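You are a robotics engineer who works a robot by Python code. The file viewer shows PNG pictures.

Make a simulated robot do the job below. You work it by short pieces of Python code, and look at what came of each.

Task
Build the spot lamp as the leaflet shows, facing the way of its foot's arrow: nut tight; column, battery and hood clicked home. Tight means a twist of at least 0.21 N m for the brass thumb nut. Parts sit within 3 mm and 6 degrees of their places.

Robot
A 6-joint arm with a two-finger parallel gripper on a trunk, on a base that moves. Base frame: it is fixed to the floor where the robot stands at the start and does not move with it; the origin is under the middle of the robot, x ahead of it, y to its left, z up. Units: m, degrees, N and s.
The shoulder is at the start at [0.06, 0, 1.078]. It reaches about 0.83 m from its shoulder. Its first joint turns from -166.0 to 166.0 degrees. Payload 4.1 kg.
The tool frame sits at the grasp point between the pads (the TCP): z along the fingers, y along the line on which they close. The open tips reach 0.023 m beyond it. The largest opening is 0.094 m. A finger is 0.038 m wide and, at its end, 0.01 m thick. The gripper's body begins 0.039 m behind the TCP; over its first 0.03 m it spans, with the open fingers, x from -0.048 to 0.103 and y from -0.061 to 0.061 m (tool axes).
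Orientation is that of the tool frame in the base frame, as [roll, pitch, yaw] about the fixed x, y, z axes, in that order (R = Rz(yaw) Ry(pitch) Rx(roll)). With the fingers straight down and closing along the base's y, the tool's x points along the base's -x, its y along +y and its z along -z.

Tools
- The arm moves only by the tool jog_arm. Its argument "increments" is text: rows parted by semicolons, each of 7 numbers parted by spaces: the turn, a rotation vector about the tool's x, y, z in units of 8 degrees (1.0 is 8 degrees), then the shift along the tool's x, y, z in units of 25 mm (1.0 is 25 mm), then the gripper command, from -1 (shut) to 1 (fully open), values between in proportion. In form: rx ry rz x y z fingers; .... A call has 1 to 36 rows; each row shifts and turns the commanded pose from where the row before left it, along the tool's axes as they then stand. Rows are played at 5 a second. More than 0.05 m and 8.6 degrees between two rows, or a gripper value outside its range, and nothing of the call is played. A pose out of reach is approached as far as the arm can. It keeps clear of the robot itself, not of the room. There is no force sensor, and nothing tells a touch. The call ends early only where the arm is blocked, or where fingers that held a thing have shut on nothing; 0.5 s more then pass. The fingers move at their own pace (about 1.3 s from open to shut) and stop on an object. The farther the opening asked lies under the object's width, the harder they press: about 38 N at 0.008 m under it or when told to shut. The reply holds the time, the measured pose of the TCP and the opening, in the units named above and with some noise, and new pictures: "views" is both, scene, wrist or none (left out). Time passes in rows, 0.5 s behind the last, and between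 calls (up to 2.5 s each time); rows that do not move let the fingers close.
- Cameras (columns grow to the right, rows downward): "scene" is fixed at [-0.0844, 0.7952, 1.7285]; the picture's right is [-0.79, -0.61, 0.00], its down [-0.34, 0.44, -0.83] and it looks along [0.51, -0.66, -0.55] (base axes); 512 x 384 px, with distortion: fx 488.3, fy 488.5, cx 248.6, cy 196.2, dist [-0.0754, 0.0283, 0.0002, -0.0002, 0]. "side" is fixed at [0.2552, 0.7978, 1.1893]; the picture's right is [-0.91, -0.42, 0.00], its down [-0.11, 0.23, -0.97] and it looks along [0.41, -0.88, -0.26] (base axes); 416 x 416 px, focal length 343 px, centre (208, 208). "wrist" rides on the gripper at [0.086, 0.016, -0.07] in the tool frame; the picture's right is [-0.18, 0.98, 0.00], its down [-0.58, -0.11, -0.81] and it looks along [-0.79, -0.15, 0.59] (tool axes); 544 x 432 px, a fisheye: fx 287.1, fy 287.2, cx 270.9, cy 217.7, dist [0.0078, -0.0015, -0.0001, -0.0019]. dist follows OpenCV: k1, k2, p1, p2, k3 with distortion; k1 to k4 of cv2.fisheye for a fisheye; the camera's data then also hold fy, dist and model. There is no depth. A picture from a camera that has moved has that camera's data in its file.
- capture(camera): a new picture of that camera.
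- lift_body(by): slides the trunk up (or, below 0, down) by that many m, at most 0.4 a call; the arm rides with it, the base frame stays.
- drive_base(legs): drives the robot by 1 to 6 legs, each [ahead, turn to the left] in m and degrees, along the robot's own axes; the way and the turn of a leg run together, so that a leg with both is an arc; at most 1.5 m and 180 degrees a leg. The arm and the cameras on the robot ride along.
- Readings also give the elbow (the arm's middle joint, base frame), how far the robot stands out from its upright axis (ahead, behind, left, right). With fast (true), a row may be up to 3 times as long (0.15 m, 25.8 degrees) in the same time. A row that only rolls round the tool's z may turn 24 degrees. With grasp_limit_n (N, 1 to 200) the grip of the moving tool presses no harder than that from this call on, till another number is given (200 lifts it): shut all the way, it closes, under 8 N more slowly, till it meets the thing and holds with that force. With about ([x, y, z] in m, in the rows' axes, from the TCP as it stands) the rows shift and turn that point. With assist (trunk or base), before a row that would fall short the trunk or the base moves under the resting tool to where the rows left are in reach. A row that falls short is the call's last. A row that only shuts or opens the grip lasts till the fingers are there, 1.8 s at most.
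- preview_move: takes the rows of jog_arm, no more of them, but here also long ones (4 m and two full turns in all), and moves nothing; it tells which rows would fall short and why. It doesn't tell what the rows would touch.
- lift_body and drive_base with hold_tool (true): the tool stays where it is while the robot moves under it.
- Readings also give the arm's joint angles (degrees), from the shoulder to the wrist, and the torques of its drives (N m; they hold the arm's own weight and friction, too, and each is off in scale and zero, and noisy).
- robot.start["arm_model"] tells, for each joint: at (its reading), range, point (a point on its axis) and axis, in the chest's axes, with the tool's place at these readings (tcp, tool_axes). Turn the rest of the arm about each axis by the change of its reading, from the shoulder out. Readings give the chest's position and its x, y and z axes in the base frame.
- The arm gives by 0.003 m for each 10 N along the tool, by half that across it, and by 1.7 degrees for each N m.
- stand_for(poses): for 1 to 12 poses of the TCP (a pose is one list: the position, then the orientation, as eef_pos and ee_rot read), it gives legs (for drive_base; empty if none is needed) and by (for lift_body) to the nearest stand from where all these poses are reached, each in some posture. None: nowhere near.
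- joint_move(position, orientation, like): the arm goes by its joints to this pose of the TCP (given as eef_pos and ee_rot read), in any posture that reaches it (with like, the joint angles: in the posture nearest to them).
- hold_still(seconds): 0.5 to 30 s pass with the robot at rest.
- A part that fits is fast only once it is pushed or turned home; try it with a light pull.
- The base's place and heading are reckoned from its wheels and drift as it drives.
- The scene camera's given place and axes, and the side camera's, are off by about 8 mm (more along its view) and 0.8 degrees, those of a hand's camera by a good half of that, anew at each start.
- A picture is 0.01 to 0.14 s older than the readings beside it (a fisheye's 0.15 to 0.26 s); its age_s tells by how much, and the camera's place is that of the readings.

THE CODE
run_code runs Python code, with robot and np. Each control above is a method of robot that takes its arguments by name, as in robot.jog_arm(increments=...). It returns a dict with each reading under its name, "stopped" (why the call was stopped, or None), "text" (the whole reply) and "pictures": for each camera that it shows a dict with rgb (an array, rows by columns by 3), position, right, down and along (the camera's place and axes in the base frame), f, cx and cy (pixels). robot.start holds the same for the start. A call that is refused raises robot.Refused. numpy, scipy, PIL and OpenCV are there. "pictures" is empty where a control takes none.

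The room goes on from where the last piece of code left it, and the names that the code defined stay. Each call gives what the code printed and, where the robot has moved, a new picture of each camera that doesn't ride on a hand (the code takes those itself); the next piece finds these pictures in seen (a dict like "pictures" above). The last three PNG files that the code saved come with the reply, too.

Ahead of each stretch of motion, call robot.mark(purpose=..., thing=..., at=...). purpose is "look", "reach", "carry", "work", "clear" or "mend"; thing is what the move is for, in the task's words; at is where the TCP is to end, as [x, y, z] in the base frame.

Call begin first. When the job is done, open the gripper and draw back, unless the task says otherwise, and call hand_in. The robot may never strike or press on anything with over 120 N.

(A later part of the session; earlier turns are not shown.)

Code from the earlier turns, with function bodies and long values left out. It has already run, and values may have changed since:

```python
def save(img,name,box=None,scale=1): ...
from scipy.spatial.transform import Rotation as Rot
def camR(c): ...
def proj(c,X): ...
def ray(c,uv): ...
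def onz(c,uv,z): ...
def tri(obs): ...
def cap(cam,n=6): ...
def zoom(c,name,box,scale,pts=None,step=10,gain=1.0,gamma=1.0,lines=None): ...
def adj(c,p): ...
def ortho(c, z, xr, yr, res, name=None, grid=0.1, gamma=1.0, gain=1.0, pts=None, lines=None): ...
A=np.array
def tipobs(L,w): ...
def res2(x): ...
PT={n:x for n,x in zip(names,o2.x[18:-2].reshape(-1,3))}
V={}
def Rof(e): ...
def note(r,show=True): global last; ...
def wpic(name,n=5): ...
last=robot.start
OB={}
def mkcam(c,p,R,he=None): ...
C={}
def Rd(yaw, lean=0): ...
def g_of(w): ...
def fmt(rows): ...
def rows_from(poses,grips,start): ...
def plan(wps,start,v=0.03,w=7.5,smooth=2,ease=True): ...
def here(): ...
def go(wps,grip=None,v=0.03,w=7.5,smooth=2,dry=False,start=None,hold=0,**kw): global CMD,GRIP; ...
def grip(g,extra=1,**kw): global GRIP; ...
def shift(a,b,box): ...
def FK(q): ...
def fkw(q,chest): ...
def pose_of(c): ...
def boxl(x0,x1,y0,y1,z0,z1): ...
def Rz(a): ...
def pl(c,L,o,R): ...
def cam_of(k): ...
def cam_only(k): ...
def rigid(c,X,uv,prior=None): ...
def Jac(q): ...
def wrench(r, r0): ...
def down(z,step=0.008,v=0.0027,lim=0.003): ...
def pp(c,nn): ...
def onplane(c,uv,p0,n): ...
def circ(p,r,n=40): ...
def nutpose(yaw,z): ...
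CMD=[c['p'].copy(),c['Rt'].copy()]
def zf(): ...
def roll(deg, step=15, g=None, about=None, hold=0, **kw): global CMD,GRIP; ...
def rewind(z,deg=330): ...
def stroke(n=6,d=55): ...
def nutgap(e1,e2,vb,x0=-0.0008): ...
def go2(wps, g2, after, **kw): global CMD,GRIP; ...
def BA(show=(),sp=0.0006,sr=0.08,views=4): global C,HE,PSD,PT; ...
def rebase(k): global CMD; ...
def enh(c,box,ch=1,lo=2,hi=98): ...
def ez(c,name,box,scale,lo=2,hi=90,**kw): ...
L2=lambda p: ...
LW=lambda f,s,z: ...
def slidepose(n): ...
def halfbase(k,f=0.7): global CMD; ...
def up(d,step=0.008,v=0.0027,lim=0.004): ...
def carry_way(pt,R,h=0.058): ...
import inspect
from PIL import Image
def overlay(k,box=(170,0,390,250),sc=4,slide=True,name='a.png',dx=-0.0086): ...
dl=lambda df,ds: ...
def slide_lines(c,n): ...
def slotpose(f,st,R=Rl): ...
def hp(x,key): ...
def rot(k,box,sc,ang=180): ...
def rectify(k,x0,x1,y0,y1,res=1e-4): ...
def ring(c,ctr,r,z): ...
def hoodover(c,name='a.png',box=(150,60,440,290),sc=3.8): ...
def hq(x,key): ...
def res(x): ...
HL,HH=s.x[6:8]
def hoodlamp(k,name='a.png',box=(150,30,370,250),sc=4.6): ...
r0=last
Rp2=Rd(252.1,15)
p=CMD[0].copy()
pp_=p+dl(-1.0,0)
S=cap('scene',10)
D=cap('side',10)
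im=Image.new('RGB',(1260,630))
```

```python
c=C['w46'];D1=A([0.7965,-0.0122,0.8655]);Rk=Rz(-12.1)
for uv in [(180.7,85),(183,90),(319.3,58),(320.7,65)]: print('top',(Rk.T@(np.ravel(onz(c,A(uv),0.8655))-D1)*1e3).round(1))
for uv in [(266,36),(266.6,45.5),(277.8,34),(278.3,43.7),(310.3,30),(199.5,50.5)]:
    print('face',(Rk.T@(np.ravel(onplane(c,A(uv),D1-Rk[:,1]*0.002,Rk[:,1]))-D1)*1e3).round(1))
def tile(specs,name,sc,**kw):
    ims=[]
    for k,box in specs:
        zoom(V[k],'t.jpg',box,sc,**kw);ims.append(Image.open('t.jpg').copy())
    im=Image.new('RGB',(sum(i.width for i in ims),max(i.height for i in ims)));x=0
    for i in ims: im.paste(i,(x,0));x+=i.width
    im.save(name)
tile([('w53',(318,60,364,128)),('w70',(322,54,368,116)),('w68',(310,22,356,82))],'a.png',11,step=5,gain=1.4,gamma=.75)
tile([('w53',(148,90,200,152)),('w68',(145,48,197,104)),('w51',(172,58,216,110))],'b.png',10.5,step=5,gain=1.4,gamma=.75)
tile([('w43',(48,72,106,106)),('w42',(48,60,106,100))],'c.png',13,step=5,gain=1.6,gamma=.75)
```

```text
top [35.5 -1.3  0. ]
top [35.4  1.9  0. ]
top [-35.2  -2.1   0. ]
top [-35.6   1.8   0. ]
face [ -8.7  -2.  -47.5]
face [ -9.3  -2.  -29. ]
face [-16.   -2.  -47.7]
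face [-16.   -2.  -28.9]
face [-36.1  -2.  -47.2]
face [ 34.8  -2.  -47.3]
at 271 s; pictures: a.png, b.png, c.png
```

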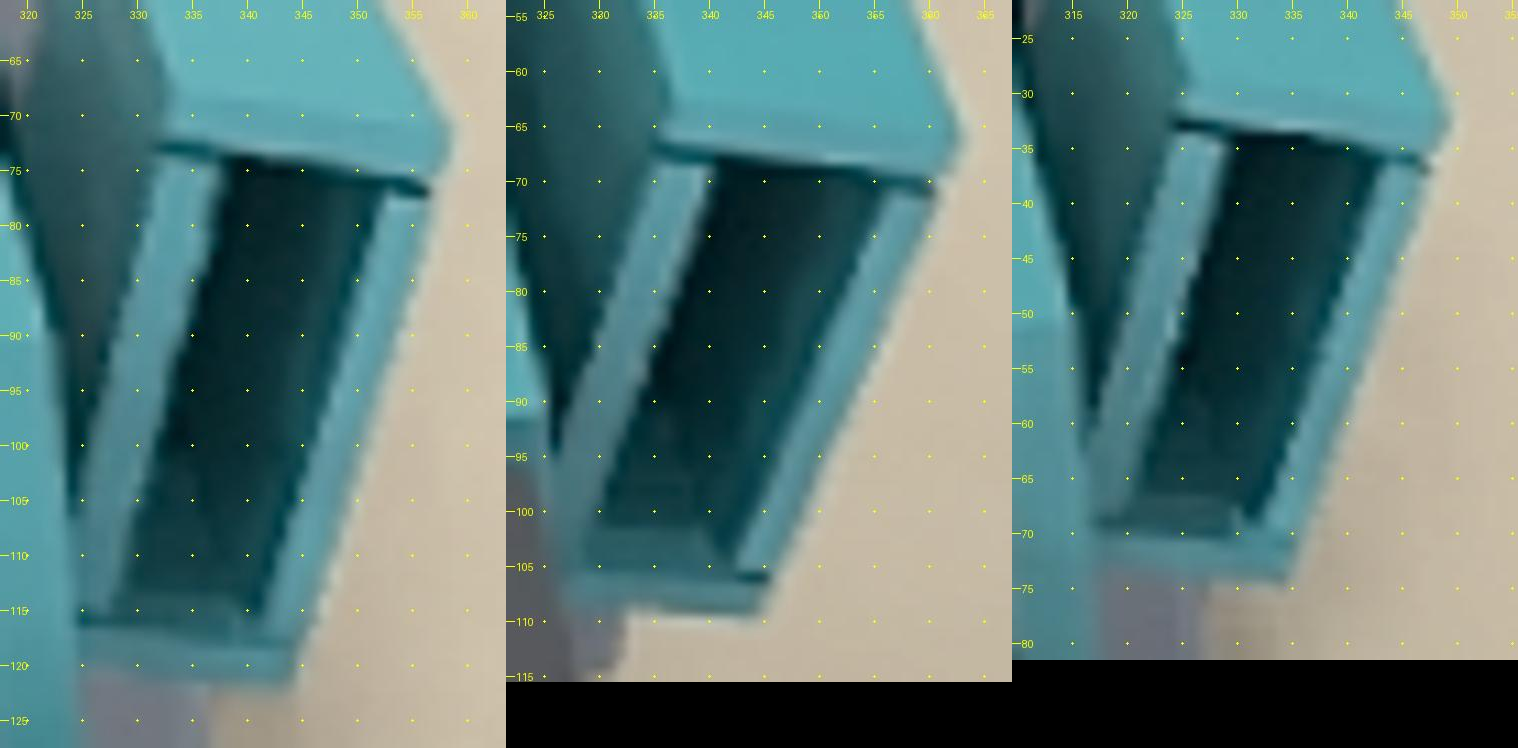

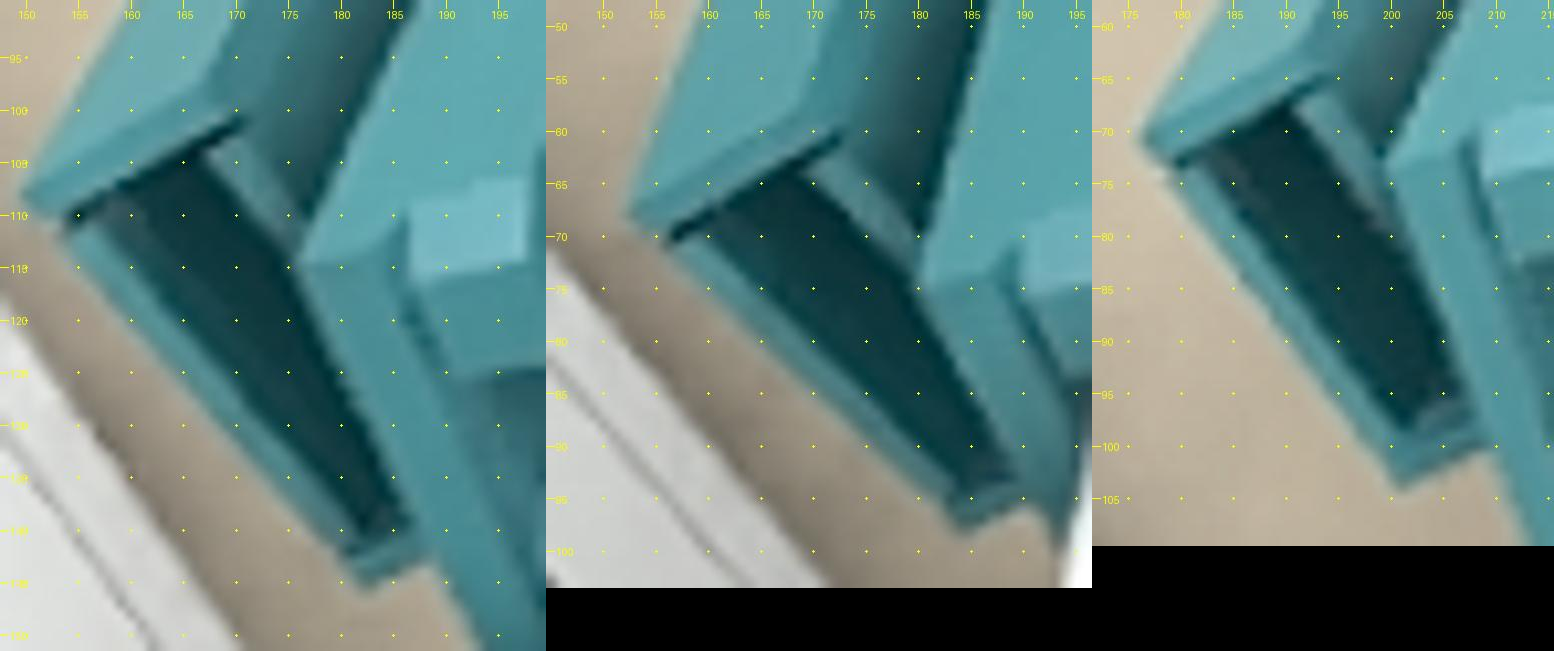

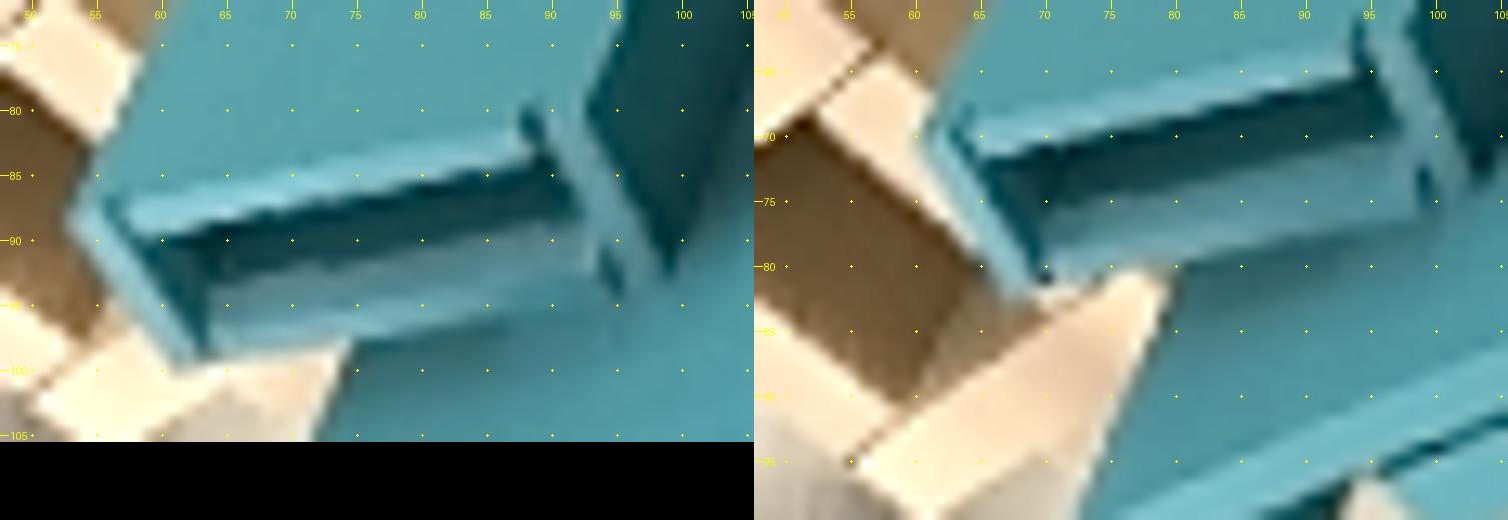

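```python
OB['w53']={'M_nfi':(337.8,74),'M_nfo':(352.7,76.8),'M_nro':(341.3,117.5),'M_nri':(327.3,116),'G_nfo':(358.6,72),'G_nro':(343.8,122),'M_wfo':(156,110),'M_wfi':(166.8,103.7),'M_wro':(182.8,141.5),'G_wfo':(149.3,108.5),'G_wro':(182.3,145.7),'F_wo':(175.7,114.8),'F_no':(322,90.3),'F_n3r':(299,106.5),'F_n2r':(303.3,141)}
OB['w70']={'M_nfi':(340.7,68.3),'M_nfo':(356.5,70.3),'M_nro':(342.2,105.5),'M_nri':(328,104.6),'G_nfo':(363.2,66),'G_nro':(344.5,109.7),'F_no':(325,91.3),'F_wo':(173.6,116.5),'F_n3r':(301,105.5),'F_n3f':(300.3,97)}
OB['w68']={'M_nfi':(329.5,34),'M_nfo':(343.2,36.2),'M_nro':(332,70),'M_nri':(319.8,69),'G_nfo':(349.5,32.7),'G_nro':(334.3,74.5),'M_wfo':(159,69.3),'M_wfi':(168,63.8),'M_wro':(184.5,96),'G_wfo':(152,68),'G_wro':(184.3,98.8),'F_wo':(179.8,74.7),'F_no':(314.8,51.3)}
OB['w51']={'M_wfo':(181.5,72.3),'M_wfi':(190.3,67.7),'M_wro':(201.5,100),'G_wfo':(176.3,71),'G_wro':(200.8,104.2),'F_wo':(199.3,73),'F_no':(314.2,53.5),'G_nfo':(344.2,42),'G_nro':(334.2,83.3),'F_n3r':(297.8,67.3),'F_n2r':(302,96.6),'F_n1r':(305.5,122.3),'F_w2r':(227.8,108.2),'F_w1r':(236.3,132.5),'M_nfi':(328.5,43.3),'M_nfo':(339.5,44.8),'M_nro':(331.3,78.8),'M_nri':(321.5,78)}
OB['w43'].update({'M_nfo':(59,89.7),'M_nro':(90,84)}) if 'w43' in OB else None
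if 'w42' in OB: OB['w42'].update({'M_nfo':(65,71.8),'M_nro':(96,65.2)})
BA(show=['M_'],views=5)
Q={n:L2(PT[n]).round(1) for n in PT if n[:2] in('M_','G_') or n in('F_no','F_wo')}
for n in Q: print(n,Q[n])
print('near',np.mean([Q['M_n'+s] for s in('fi','fo','ro','ri')],0),'far',(Q['M_wfi']+Q['M_wro'])/2)
for a,b in (('M_nro','M_nfo'),('M_nri','M_nfi'),('M_wro','M_wfo'),('G_nro','G_nfo'),('G_wro','G_wfo'),('F_no','F_wo')):
    d=Q[b]-Q[a];print(a,np.degrees(np.arctan2(d[1],d[0])).round(1),np.linalg.norm(d).round(1))
```

```text
cost 148.8173233540449 3.300077578137627e-08 HE [ 0.1262 -0.2712 -0.2356] [ 0.0097  0.0055 -0.0003]
w49 [-0.04 -0.    0.03] [0.4 0.3 0.8]
w53 [ 0.   -0.   -0.01] [ 0.1 -0.1 -0. ]
w70 [-0.    0.01 -0.01] [ 0.6 -0.  -0.4]
w68 [ 0.01  0.01 -0.01] [ 0.1  0.2 -0.1]
w51 [ 0.   -0.02 -0.02] [ 0.4 -0.2  0.1]
M_nfo [ 0.411  -0.5037  0.9418] [0.2 0.3 0.8] {'w42': 0.2, 'w53': 0.3, 'w70': 0.2, 'w68': 0.2, 'w51': 0.5}
M_nro [ 0.4227 -0.4853  0.9415] [0.2 0.3 0.9] {'w42': 1.2, 'w53': 0.5, 'w70': 0.3, 'w68': 0.4, 'w51': 0.7}
M_nfi [ 0.4165 -0.5071  0.9416] [0.2 0.5 1.1] {'w53': 0.1, 'w70': 0.4, 'w68': 0.1, 'w51': 0.7}
M_nri [ 0.4282 -0.4885  0.9413] [0.3 0.6 1.1] {'w53': 0.3, 'w70': 0.4, 'w68': 0.4, 'w51': 0.6}
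M_wfo [ 0.4951 -0.531   0.9427] [0.8 0.5 1.4] {'w53': 0.2, 'w68': 0.2, 'w51': 0.1}
M_wfi [ 0.4897 -0.5301  0.9411] [0.8 0.5 1.5] {'w53': 0.4, 'w68': 0.5, 'w51': 0.1}
M_wro [ 0.4956 -0.5098  0.9442] [0.8 0.7 1.4] {'w53': 0.4, 'w68': 0.4, 'w51': 0.1}
F_no [108.4 -30.7 953.8]
F_wo [108.9  29.1 953.8]
G_nro [ 83.1 -41.  941.5]
G_nfo [108.9 -48.1 941.6]
G_nfi [111.5 -37.  942. ]
G_wro [ 83.1  39.8 941.5]
G_wfo [109.2  46.3 942. ]
G_wfi [111.7  35.5 941.6]
M_nfo [107.1 -45.3 941.8]
M_nro [ 86.1 -39.7 941.5]
M_nfi [108.7 -39.1 941.6]
M_nri [ 87.4 -33.5 941.3]
M_wfo [107.7  43.1 942.7]
M_wfi [108.5  37.7 941.1]
M_wro [ 87.4  37.2 944.2]
near [ 97.325 -39.4   941.55 ] far [ 97.95  37.45 942.65]
M_nro -14.9 21.7
M_nri -14.7 22.0
M_wro 16.2 21.2
G_nro -15.4 26.8
G_wro 14.0 26.9
F_no 89.5 59.8
at 271 s; pictures: none, as the robot has not moved
```

```python
c=cam_of('w72');p=CMD[0].copy();pa=c['p']
robot.mark(purpose='clear',thing='hood',at=[pa[0],pa[1],1.03])
pn=A([(p[0]+pa[0])/2,(p[1]+pa[1])/2,0.9885])
go([(pn,None)],grip=g_of(0.070),smooth=0,hold=2)
assert last['finger_gap']>0.066
wpic('w73')
Rdo=Rd(167.9)
def doorpose(Dc): return Dc+Rk@A([-0.0355+0.047,0,0.003])
pd=doorpose(D1);print(pd)
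robot.mark(purpose='reach',thing='barn door',at=pd.tolist())
way=[(pn+A([0,0,0.03]),None,0.012),(pn+A([0.01,0.01,0.07]),None),((0.60,-0.24,1.06),Rd(225)),((0.70,-0.04,1.03),Rd(185)),(pd+A([0,0,0.085]),Rdo),(pd+A([0,0,0.035]),Rdo,0.017)]
go(way,v=0.035,dry=True)
go2(way,g_of(0.020),8,v=0.035,hold=2)
c=wpic('w74',8);c=cam_of('w74')
D2=A([0.7882,-0.0511,0.8655])
def doorlines(c,Dc): return pl(c,boxl(-.0355,.0355,-.002,.002,-.048,0),Dc,Rk)
zoom(c,'a.png',(130,0,430,260),3.8,lines=doorlines(c,D1)+doorlines(c,D2),step=20,gain=1.6,gamma=.8)
print(Rk.T@(c['p']-pd)*1e3)
Image.fromarray(V['w73']['rgb']).crop((130,0,400,280)).resize((810,840),Image.LANCZOS).save('b.png')
```

```text
t 272.2 pos [0.4637, -0.4847, 0.9879] rot [-179.9, 14.9, -107.8] gap 0.0701 stop None 
  q [65.1, 37.4, 0.0, 91.7, 8.5, 64.0, -153.7] tau [0.69, -24.84, -0.63, -5.99, 0.07, 0.23, -0.01] chest [0.2763, -0.0264, 1.1172]
  err mm [ 0.4  2.5 -0.6] deg [-0.12 -0.06  0.07]
[ 0.8077 -0.0146  0.8685]
27 every row is in reach
t 278.0 pos [0.8077, -0.0124, 0.9031] rot [180.0, 0.2, 168.3] gap 0.0199 stop None 
  q [-15.0, 42.4, 0.0, 99.8, 0.0, 37.7, 15.1] tau [0.27, -25.15, -0.64, -5.22, -0.03, -0.02, 0.02] chest [0.2765, -0.0262, 1.1171]
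  err mm [-0.   2.2 -0.4]
[-0.9719  3.3401 34.2599]
at 278 s; pictures: scene, side, a.png, b.png
```

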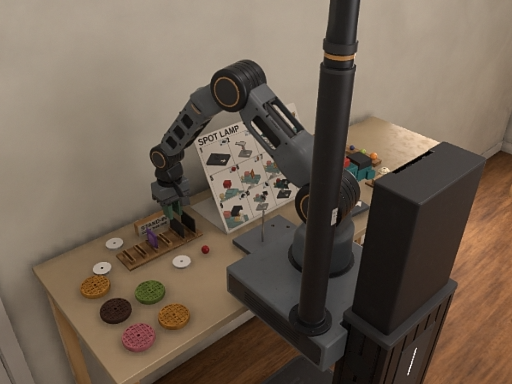

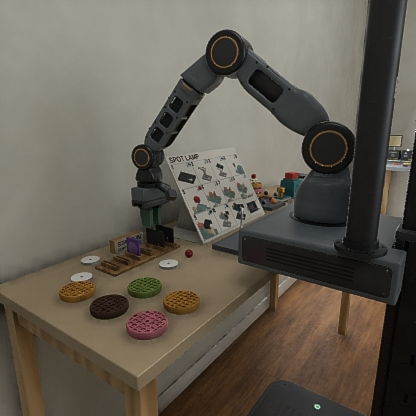

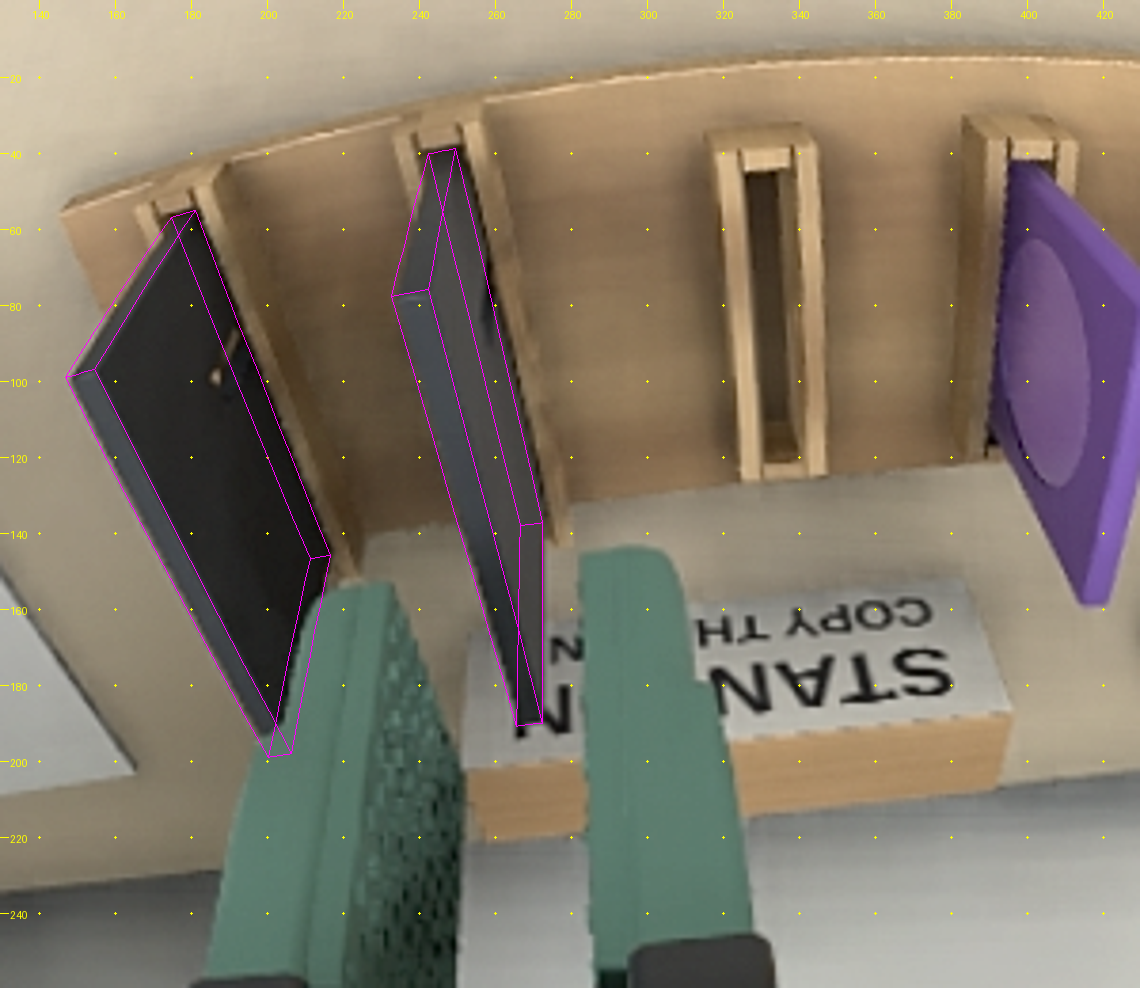

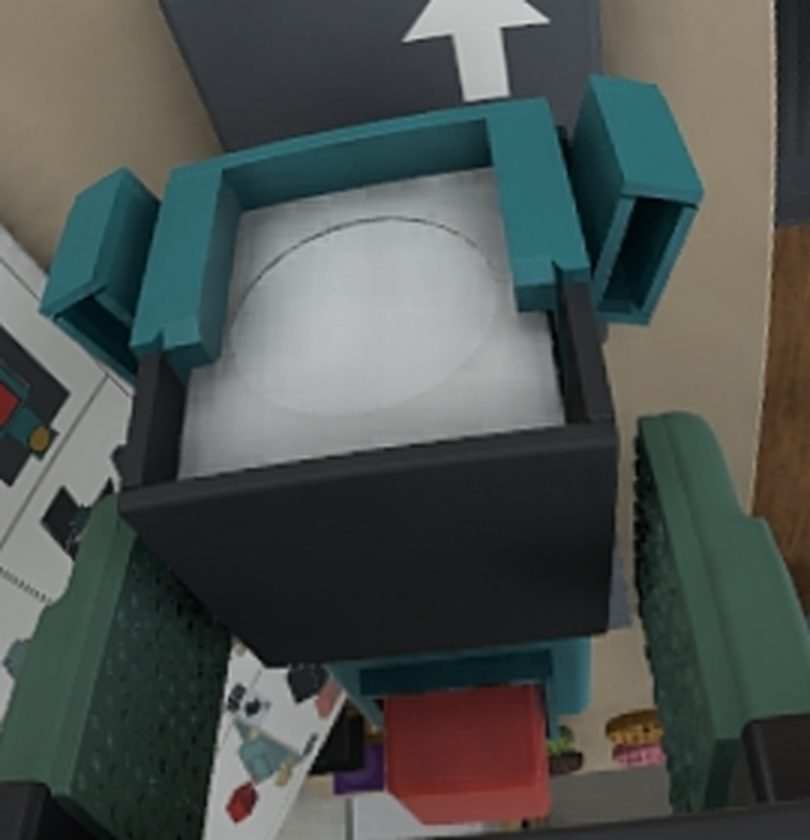

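```python
pg=pd+Rk@A([0.0005,-0.003,0.0005]);Rg=Rd(167.6)
go([(pg+A([0,0,0.022]),Rg),(pg,Rg)],v=0.009,hold=1)
c=wpic('w75',8);c=cam_of('w75')
zoom(c,'a.png',(130,30,400,270),4.2,lines=doorlines(c,D1)+doorlines(c,D2),step=20,gain=1.6,gamma=.8)
print(Rk.T@(c['p']-pd)*1e3,np.degrees(Rot.from_matrix(Rdo.T@c['Rt']).as_rotvec()))
```

```text
t 279.5 pos [0.8091, -0.016, 0.869] rot [-180.0, 0.2, 167.8] gap 0.0199 stop None 
  q [-14.5, 47.0, 0.0, 98.7, 0.0, 34.2, 15.1] tau [0.51, -26.4, -0.63, -4.54, -0.04, -0.17, -0.01] chest [0.2764, -0.0261, 1.1171]
  err mm [1.5 1.6 0. ] deg [-0.04 -0.2   0.2 ]
[ 0.5879 -0.7132  0.5393] [-0.0386 -0.1277  0.1126]
at 280 s; pictures: scene, side, a.png
```

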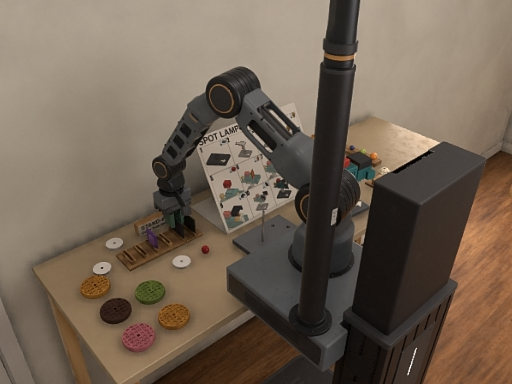

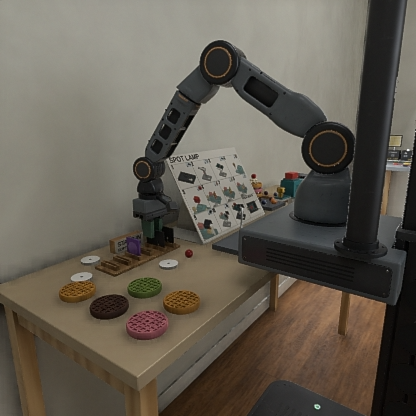

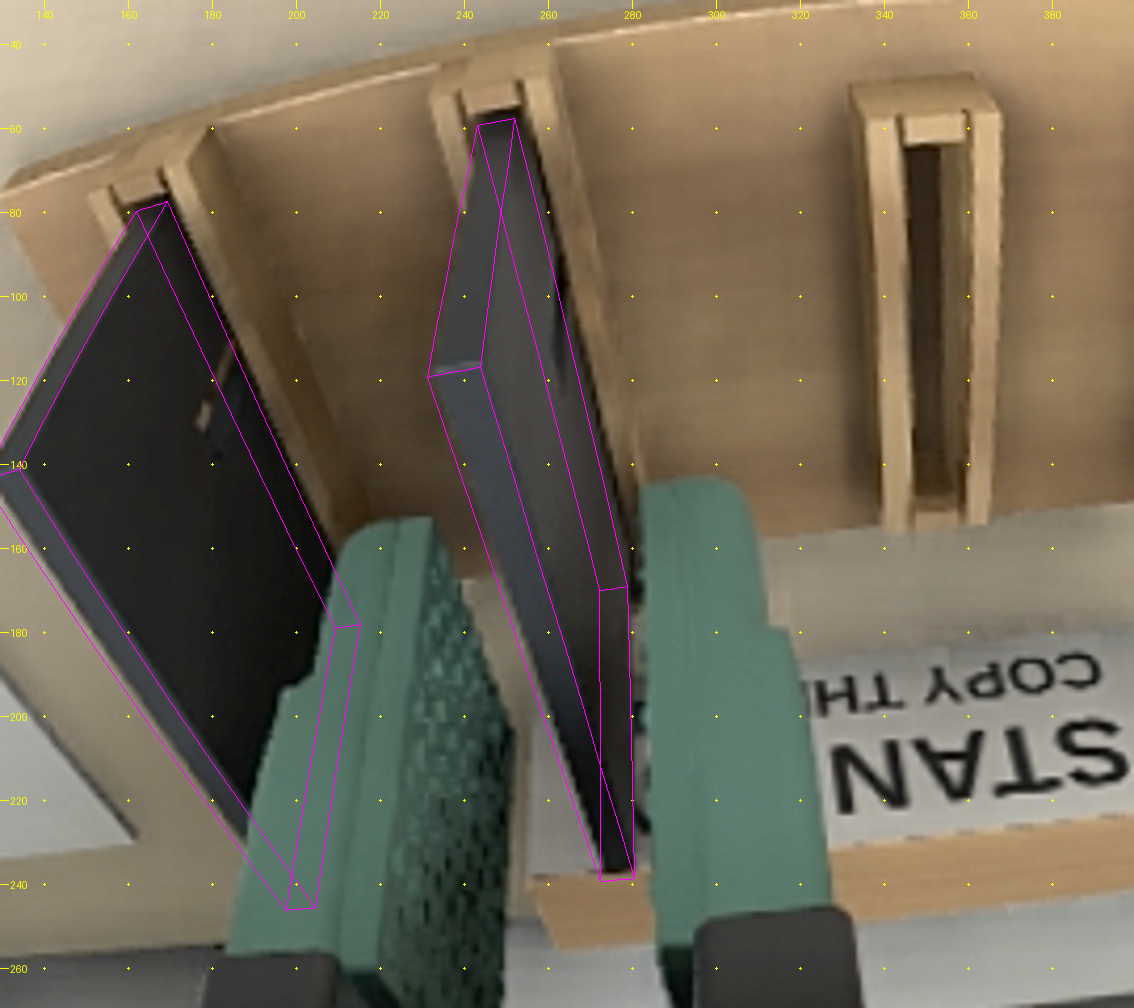

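```python
grip(-1,1)
c=wpic('w76',8);c=cam_of('w76')
tb=c['Rt'].T@(D1+Rk@A([-0.0358+0.010,0,-0.057])-c['p']);print(tb)
tb[1]=0
def held(c,tb): return pl(c,boxl(tb[0]+.010-.071,tb[0]+.010,-.002,.002,tb[2]-.057,tb[2]),c['p'],c['Rt'])
zoom(c,'a.png',(190,30,330,200),6,lines=held(c,tb),step=10,gain=1.6,gamma=.8)
```

```text
t 280.5 pos [0.8092, -0.016, 0.8689] rot [-180.0, 0.2, 167.8] gap 0.003 stop None 
  q [-14.5, 47.0, 0.0, 98.7, 0.0, 34.1, 15.1] tau [0.41, -26.32, -0.65, -4.61, 0.01, -0.11, 0.0] chest [0.2764, -0.0262, 1.1171]
[0.0382 0.0006 0.0604]
at 281 s; pictures: scene, side, a.png
```

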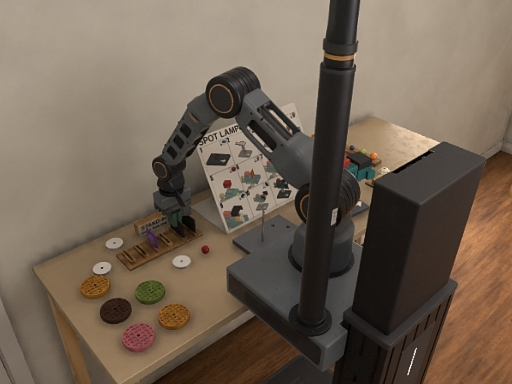

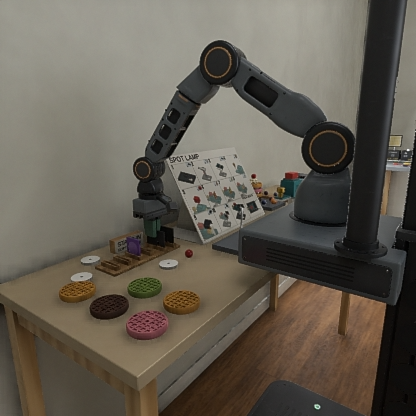

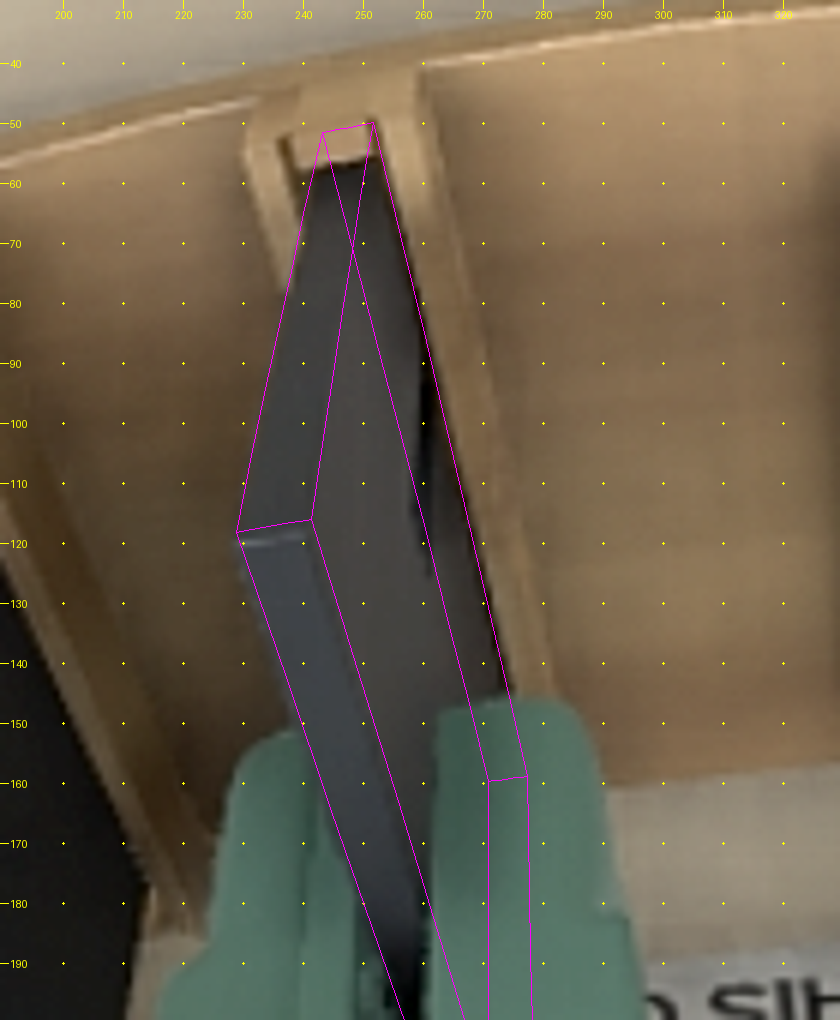

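```python
tb=A([0.0377,0,0.0604])
HOLD={'far':(97.6,37.8,14.7),'near':(97.3,-39.4,-15.1)}
def holdpose(n,tb,z=915.0):
    f,s,a=HOLD[n];R=Rd(252.4+a-180);return LW(f,s,z)-R@tb,R
pt,Rf=holdpose('far',tb);print(pt)
p=CMD[0]
way=[(p+A([0,0,0.014]),None,0.003),(p+A([0,0,0.085]),None,0.02),((0.70,-0.05,1.05),Rd(160)),((0.61,-0.28,1.095),Rd(122)),(pt+A([0.025,0.02,0.10]),Rf),(pt+A([0,0,0.075]),Rf,0.02),(pt+A([0,0,0.034]),Rf,0.01)]
go(way,v=0.035,dry=True)
robot.mark(purpose='carry',thing='barn door',at=pt.tolist())
go(way,v=0.035,hold=2)
def holderlines(c,n):
    f,s,a=HOLD[n];o=LW(f,s,941.6);R=Rz(252.4+a)
    return pl(c,boxl(-.011,.011,-.0032,.0032,0,0),o,R)+pl(c,boxl(-.0134,.0134,-.0056,.0056,0,0),o,R)
def doorover(k,n,name='a.png',box=(150,10,400,190),sc=5,lines=True):
    c=cam_of(k);L=held(c,tb)+holderlines(c,n)+pl(c,boxl(-HL/2,HL/2,-.0295,.0295,0,0),LW(79,-0.8,978.4),Rz(252.4))
    zoom(c,name,box,sc,lines=L if lines else None,step=10,gain=1.4,gamma=.8)
    f,s,a=HOLD[n];R=Rz(252.4+a)
    print('tab bottom in the holder frame',(R.T@(c['p']+c['Rt']@tb-LW(f,s,941.6))*1e3).round(1),np.degrees(Rot.from_matrix(Rd(252.4+a-180).T@c['Rt']).as_rotvec()).round(2))
wpic('w77',10);doorover('w77','far');doorover('w77','far','b.png',(215,25,285,105),12);doorover('w77','far','c.png',(215,25,285,105),12,False)
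```

```text
[ 0.4912 -0.5574  0.9754]
36 every row is in reach
t 288.1 pos [0.4921, -0.5548, 1.0091] rot [179.9, 0.1, 87.4] gap 0.003 stop None 
  q [61.4, 40.9, 0.0, 80.3, 0.0, 58.6, 19.6] tau [0.69, -26.8, -0.63, -6.25, 0.0, -0.19, -0.02] chest [0.2764, -0.0263, 1.1171]
t 288.6 pos [0.492, -0.5548, 1.0089] rot [179.9, 0.1, 87.4] gap 0.003 stop None 
  q [61.4, 40.9, 0.0, 80.3, 0.0, 58.6, 19.5] tau [0.28, -27.9, -0.55, -6.57, -0.03, -0.09, 0.02] chest [0.2764, -0.0264, 1.1171]
  err mm [ 0.8  2.6 -0.5] deg [-0.1 -0.1  0.3]
tab bottom in the holder frame [-2.5  1.6  6.6] [-0.1  -0.1  -0.25]
tab bottom in the holder frame [-2.5  1.6  6.6] [-0.1  -0.1  -0.25]
tab bottom in the holder frame [-2.5  1.6  6.6] [-0.1  -0.1  -0.25]
at 289 s; pictures: scene, side, a.png, b.png, c.png
```

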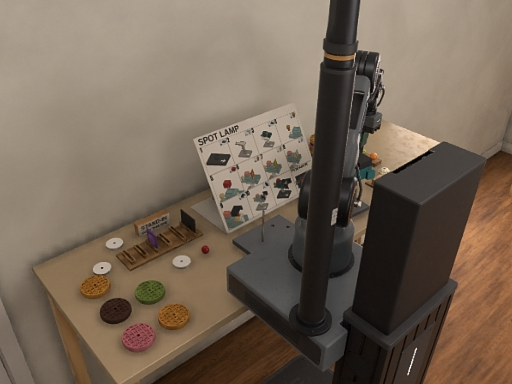

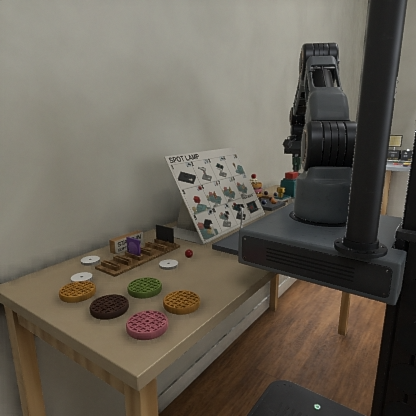

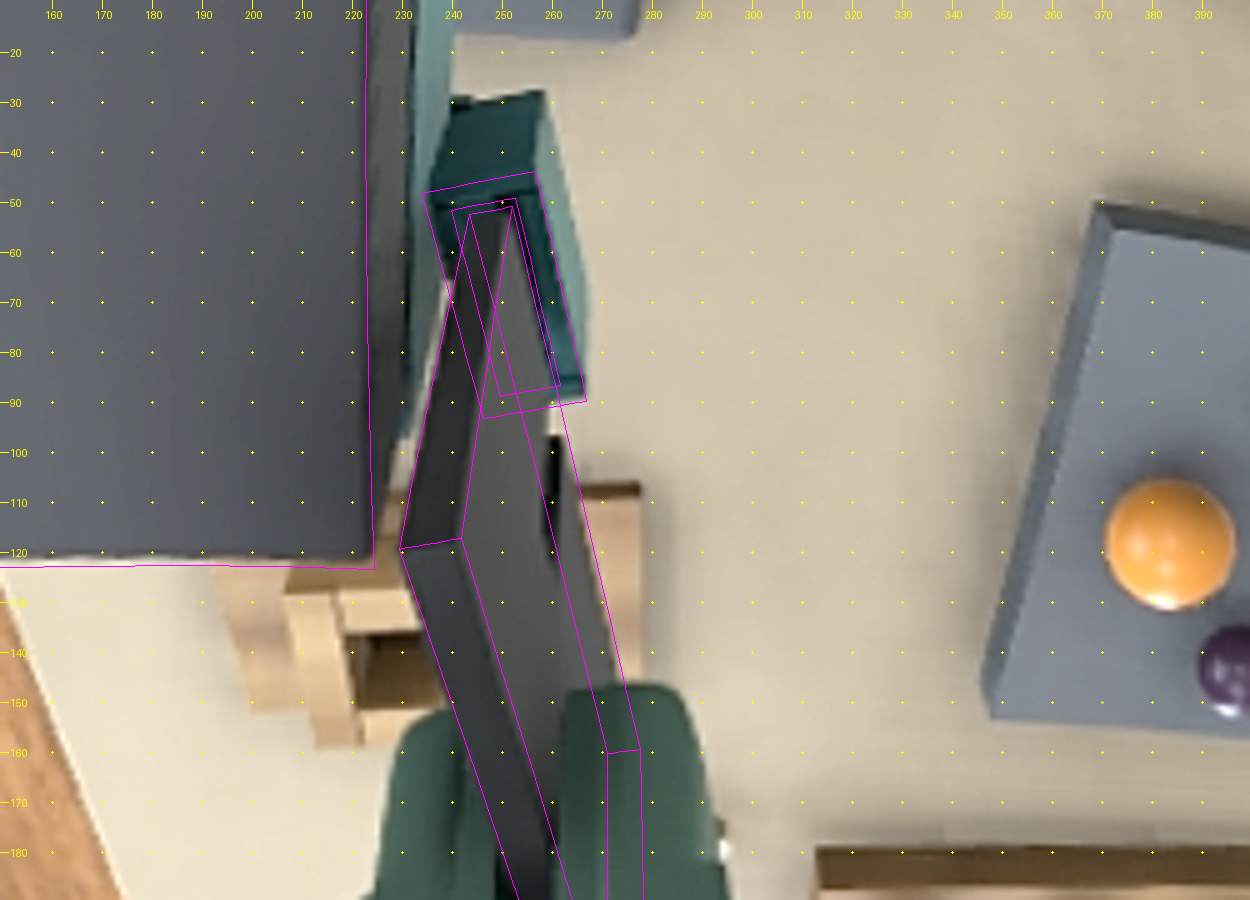

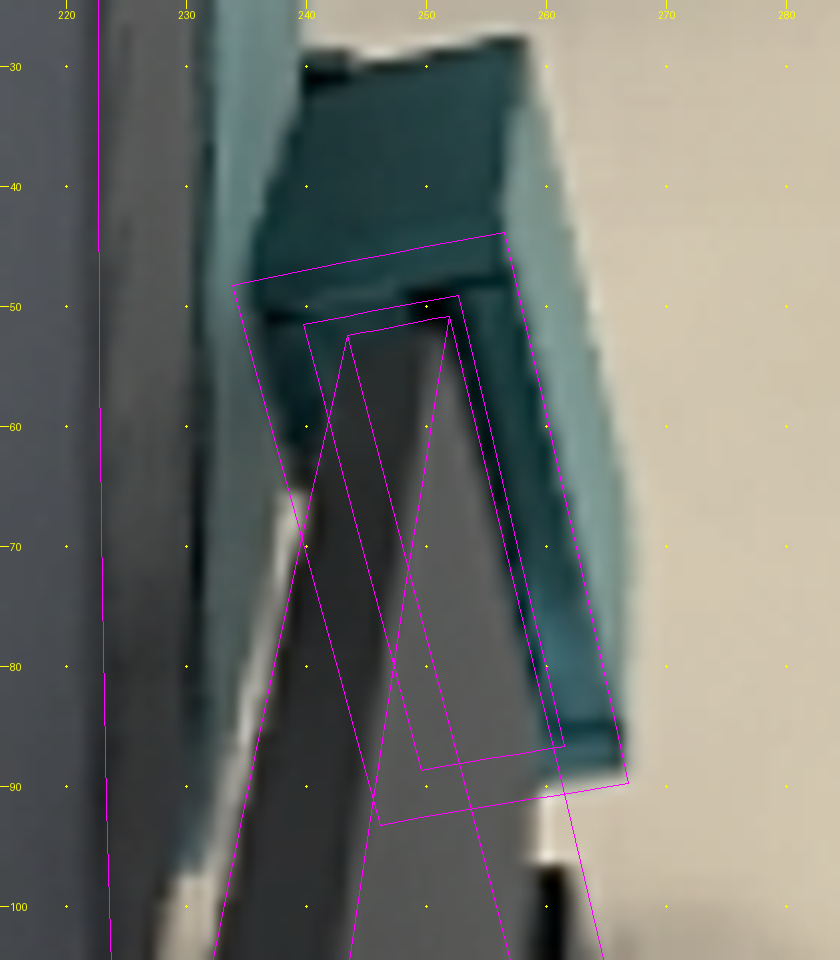

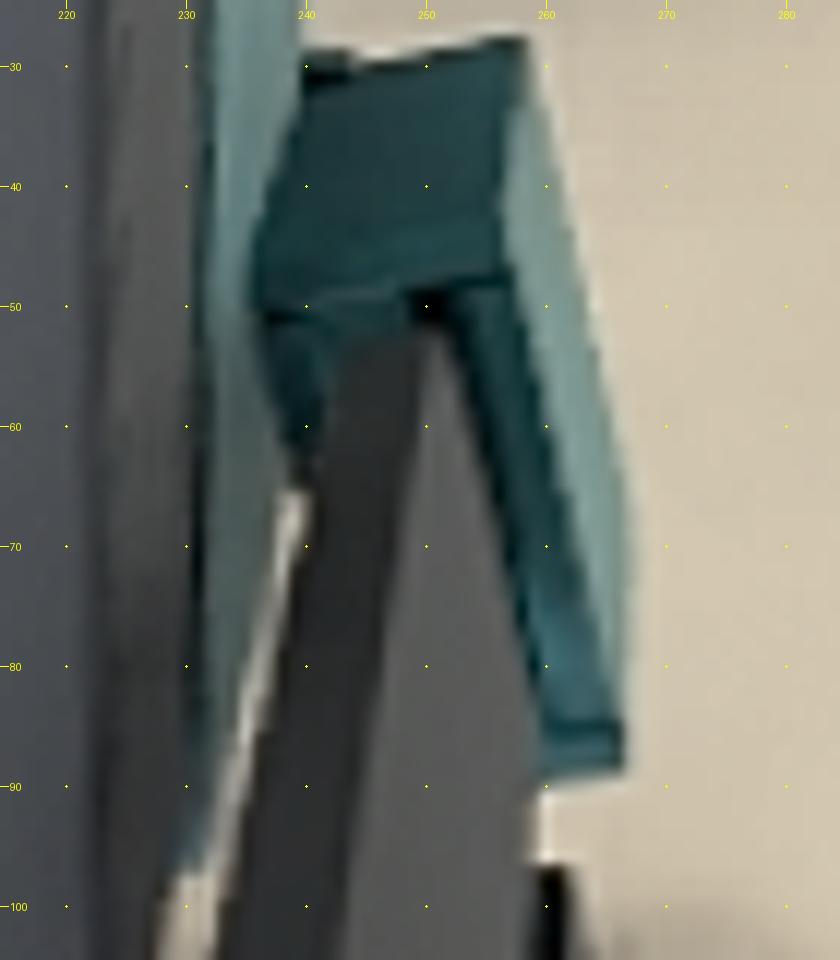

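```python
r0=last
RH=Rz(252.4+HOLD['far'][2]);Rf2=Rd(252.4+14.7-180-0.15)
go([(CMD[0]+RH@A([0.0017,-0.0009,-0.0045]),Rf2)],v=0.002,smooth=0,hold=1)
wpic('w78',10);doorover('w78','far','b.png',(215,25,285,105),12);doorover('w78','far','c.png',(215,25,285,105),12,False)
```

```text
t 289.7 pos [0.4916, -0.5579, 1.0053] rot [179.9, 0.2, 86.9] gap 0.003 stop None 
  q [61.6, 41.5, 0.0, 79.9, 0.0, 58.4, 19.8] tau [0.5, -27.01, -0.68, -6.32, -0.05, -0.2, 0.01] chest [0.2764, -0.0264, 1.1171]
  err mm [1.4 1.2 0.4] deg [-0.21 -0.09 -0.05]
tab bottom in the holder frame [0.5 1.  3.3] [-0.08 -0.15  0.23]
tab bottom in the holder frame [0.5 1.  3.3] [-0.08 -0.15  0.23]
at 290 s; pictures: scene, side, b.png, c.png
```

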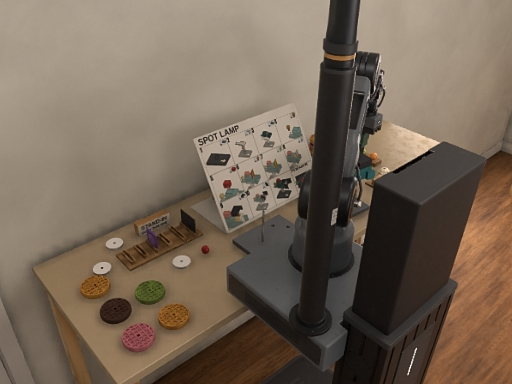

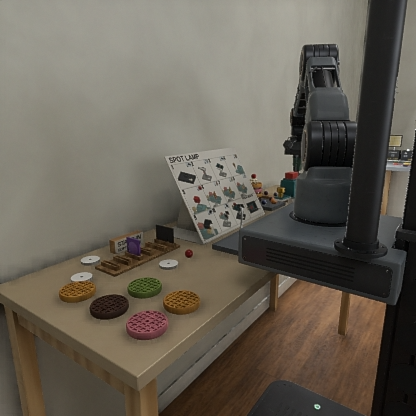

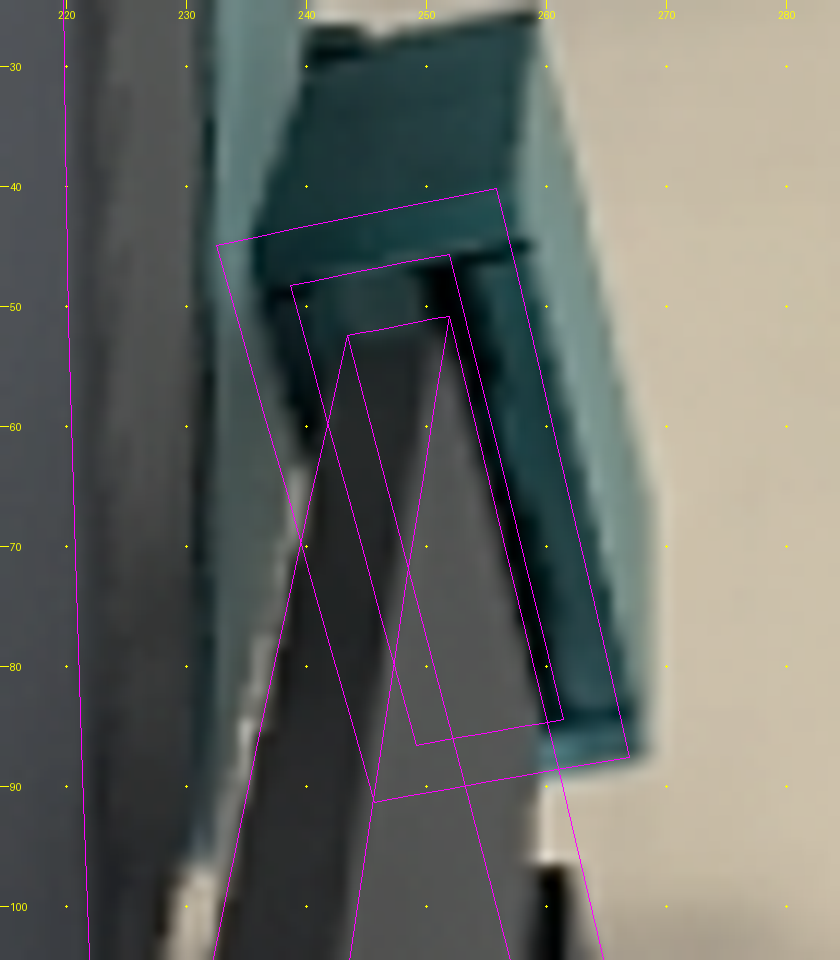

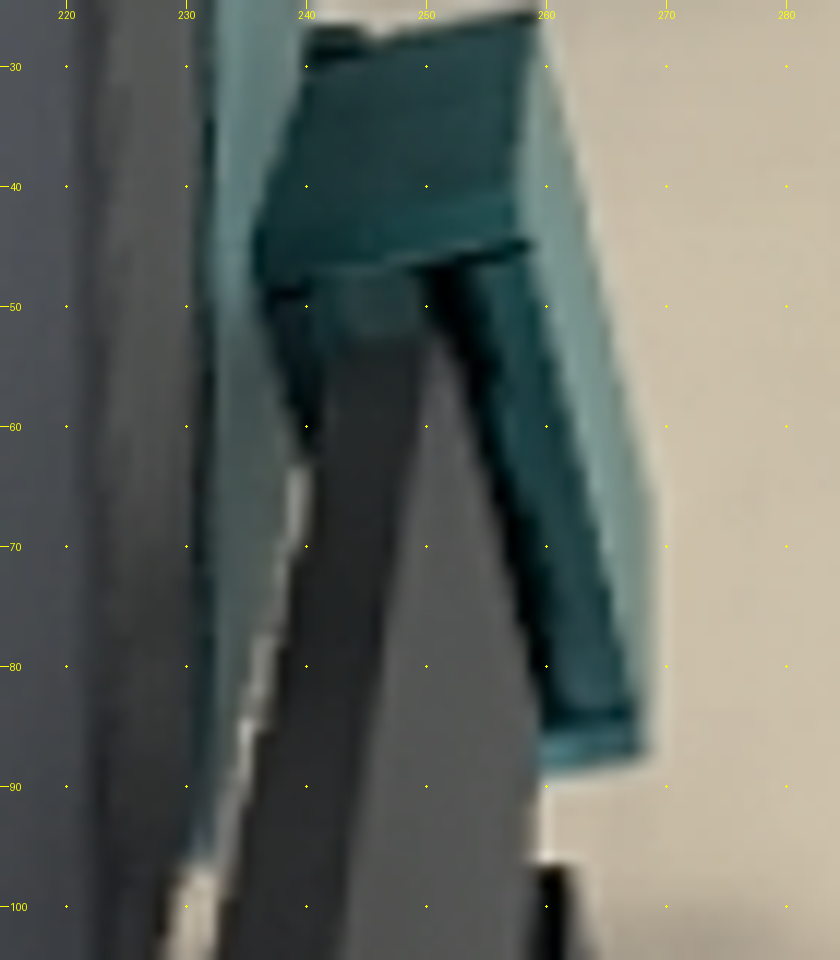

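```python
p=CMD[0]+RH@A([-0.0004,0,0])
go([(A([p[0],p[1],1.003]),None),(A([p[0],p[1],0.997]),None)],v=0.002,smooth=0);print(wrench(last,r0),zf())
if last['eef_pos'][2]-CMD[0][2]<0.002:
    down(0.9765,step=0.0105,v=0.003,lim=0.002)
wpic('w79',10);doorover('w79','far','b.png',(200,20,300,140),8)
```

```text
t 291.0 pos [0.4919, -0.558, 0.9954] rot [179.9, 0.2, 86.9] gap 0.003 stop None 
  q [61.6, 42.2, 0.0, 80.3, 0.0, 57.3, 19.9] tau [0.52, -27.95, -0.64, -6.36, -0.02, -0.13, 0.01] chest [0.2764, -0.0264, 1.1171]
  err mm [ 1.7  0.7 -1.6] deg [-0.21 -0.09 -0.05]
[-0.85  1.21 -0.13 -0.25 -0.18  0.01] [ 0.4909 -0.5564  0.9967]
t 292.3 pos [0.4911, -0.5571, 0.9861] rot [179.9, 0.1, 86.9] gap 0.003 stop None 
  q [61.6, 43.2, 0.0, 80.6, 0.0, 56.0, 19.8] tau [0.33, -27.84, -0.62, -6.18, -0.03, -0.2, 0.02] chest [0.2764, -0.0263, 1.1171]
  err mm [ 0.9  1.6 -0.4] deg [-0.11 -0.09 -0.05]
  F [-0.73  2.1  -0.5  -0.48 -0.16  0.  ]
t 293.2 pos [0.4912, -0.558, 0.9785] rot [179.9, 0.0, 86.9] gap 0.003 stop None 
  q [61.6, 44.1, 0.0, 80.4, 0.1, 55.4, 19.7] tau [0.62, -22.68, -0.61, -4.77, 0.07, -0.18, -0.01] chest [0.2762, -0.026, 1.1173]
  err mm [1.  0.7 2. ] deg [-0.01 -0.1  -0.05]
  F [ 0.98 -5.64 -9.41  0.95  0.01  0.03]
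tab bottom in the holder frame [  0.2   1.2 -23.4] [-0.1  -0.    0.18]
at 293 s; pictures: scene, side, b.png
```

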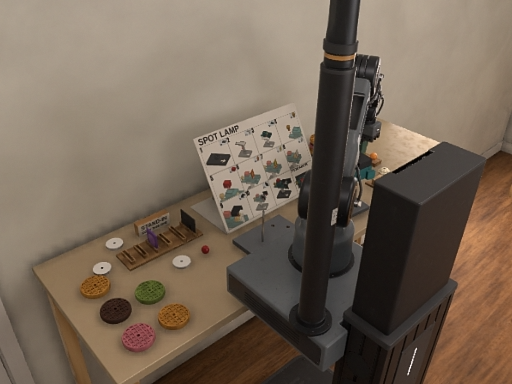

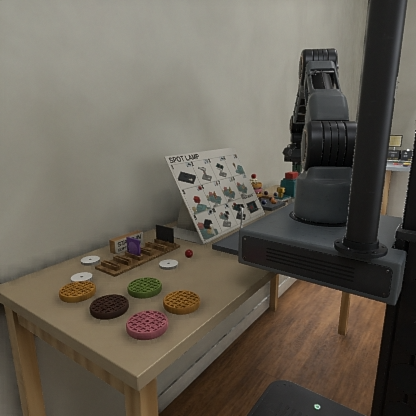

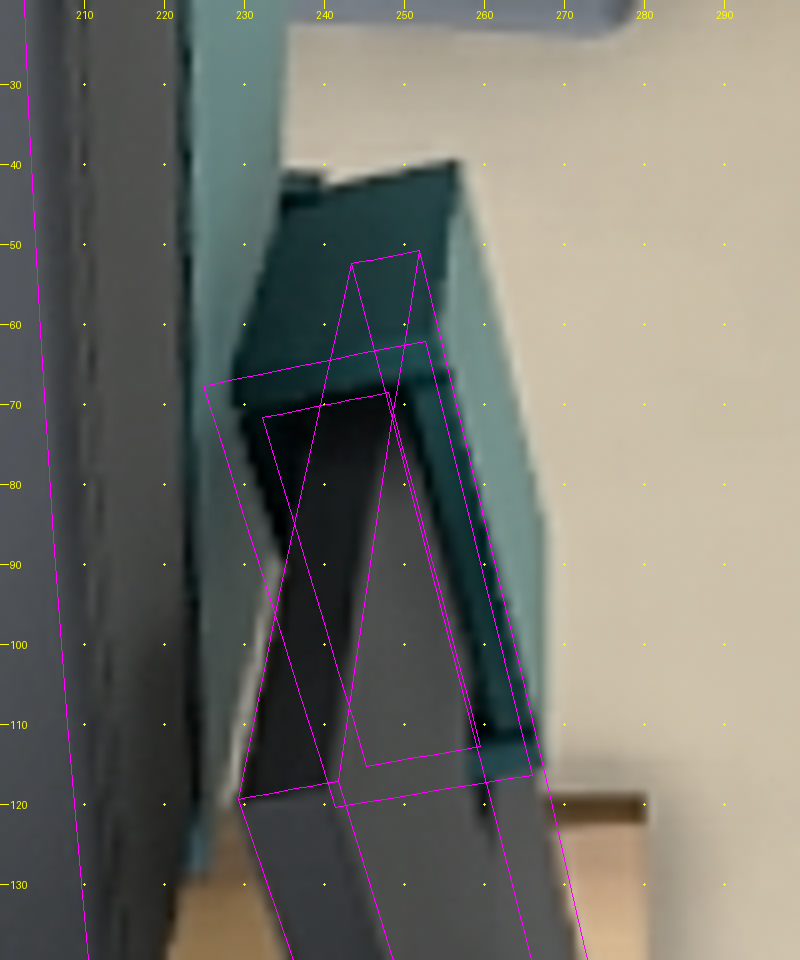

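```python
c=cam_of('w79');print('holder underside',L2(np.ravel(onplane(c,A([257,39.5]),PT['G_wro'],RH[:,0]))))
p=CMD[0].copy()
robot.mark(purpose='clear',thing='barn door',at=[p[0],p[1],1.02])
go([(p+A([0,0,0.0015]),None)],grip=g_of(0.020),smooth=0,hold=3)
assert last['finger_gap']>0.016
wpic('w80',8);doorover('w80','far','a.png',(170,20,330,260),4.5)
```

```text
holder underside [ 82.9  40.4 913.6]
t 294.1 pos [0.4914, -0.5586, 0.9784] rot [179.9, 0.0, 86.9] gap 0.02 stop None 
  q [61.7, 44.1, 0.0, 80.5, 0.2, 55.4, 19.7] tau [0.22, -28.73, -0.63, -6.01, -0.06, -0.18, 0.04] chest [0.2764, -0.0264, 1.1171]
  err mm [1.2 0.1 0.4] deg [-0.01 -0.1  -0.05]
tab bottom in the holder frame [  0.5   0.3 -23.9] [-0.14  0.    0.18]
at 294 s; pictures: scene, side, a.png
```

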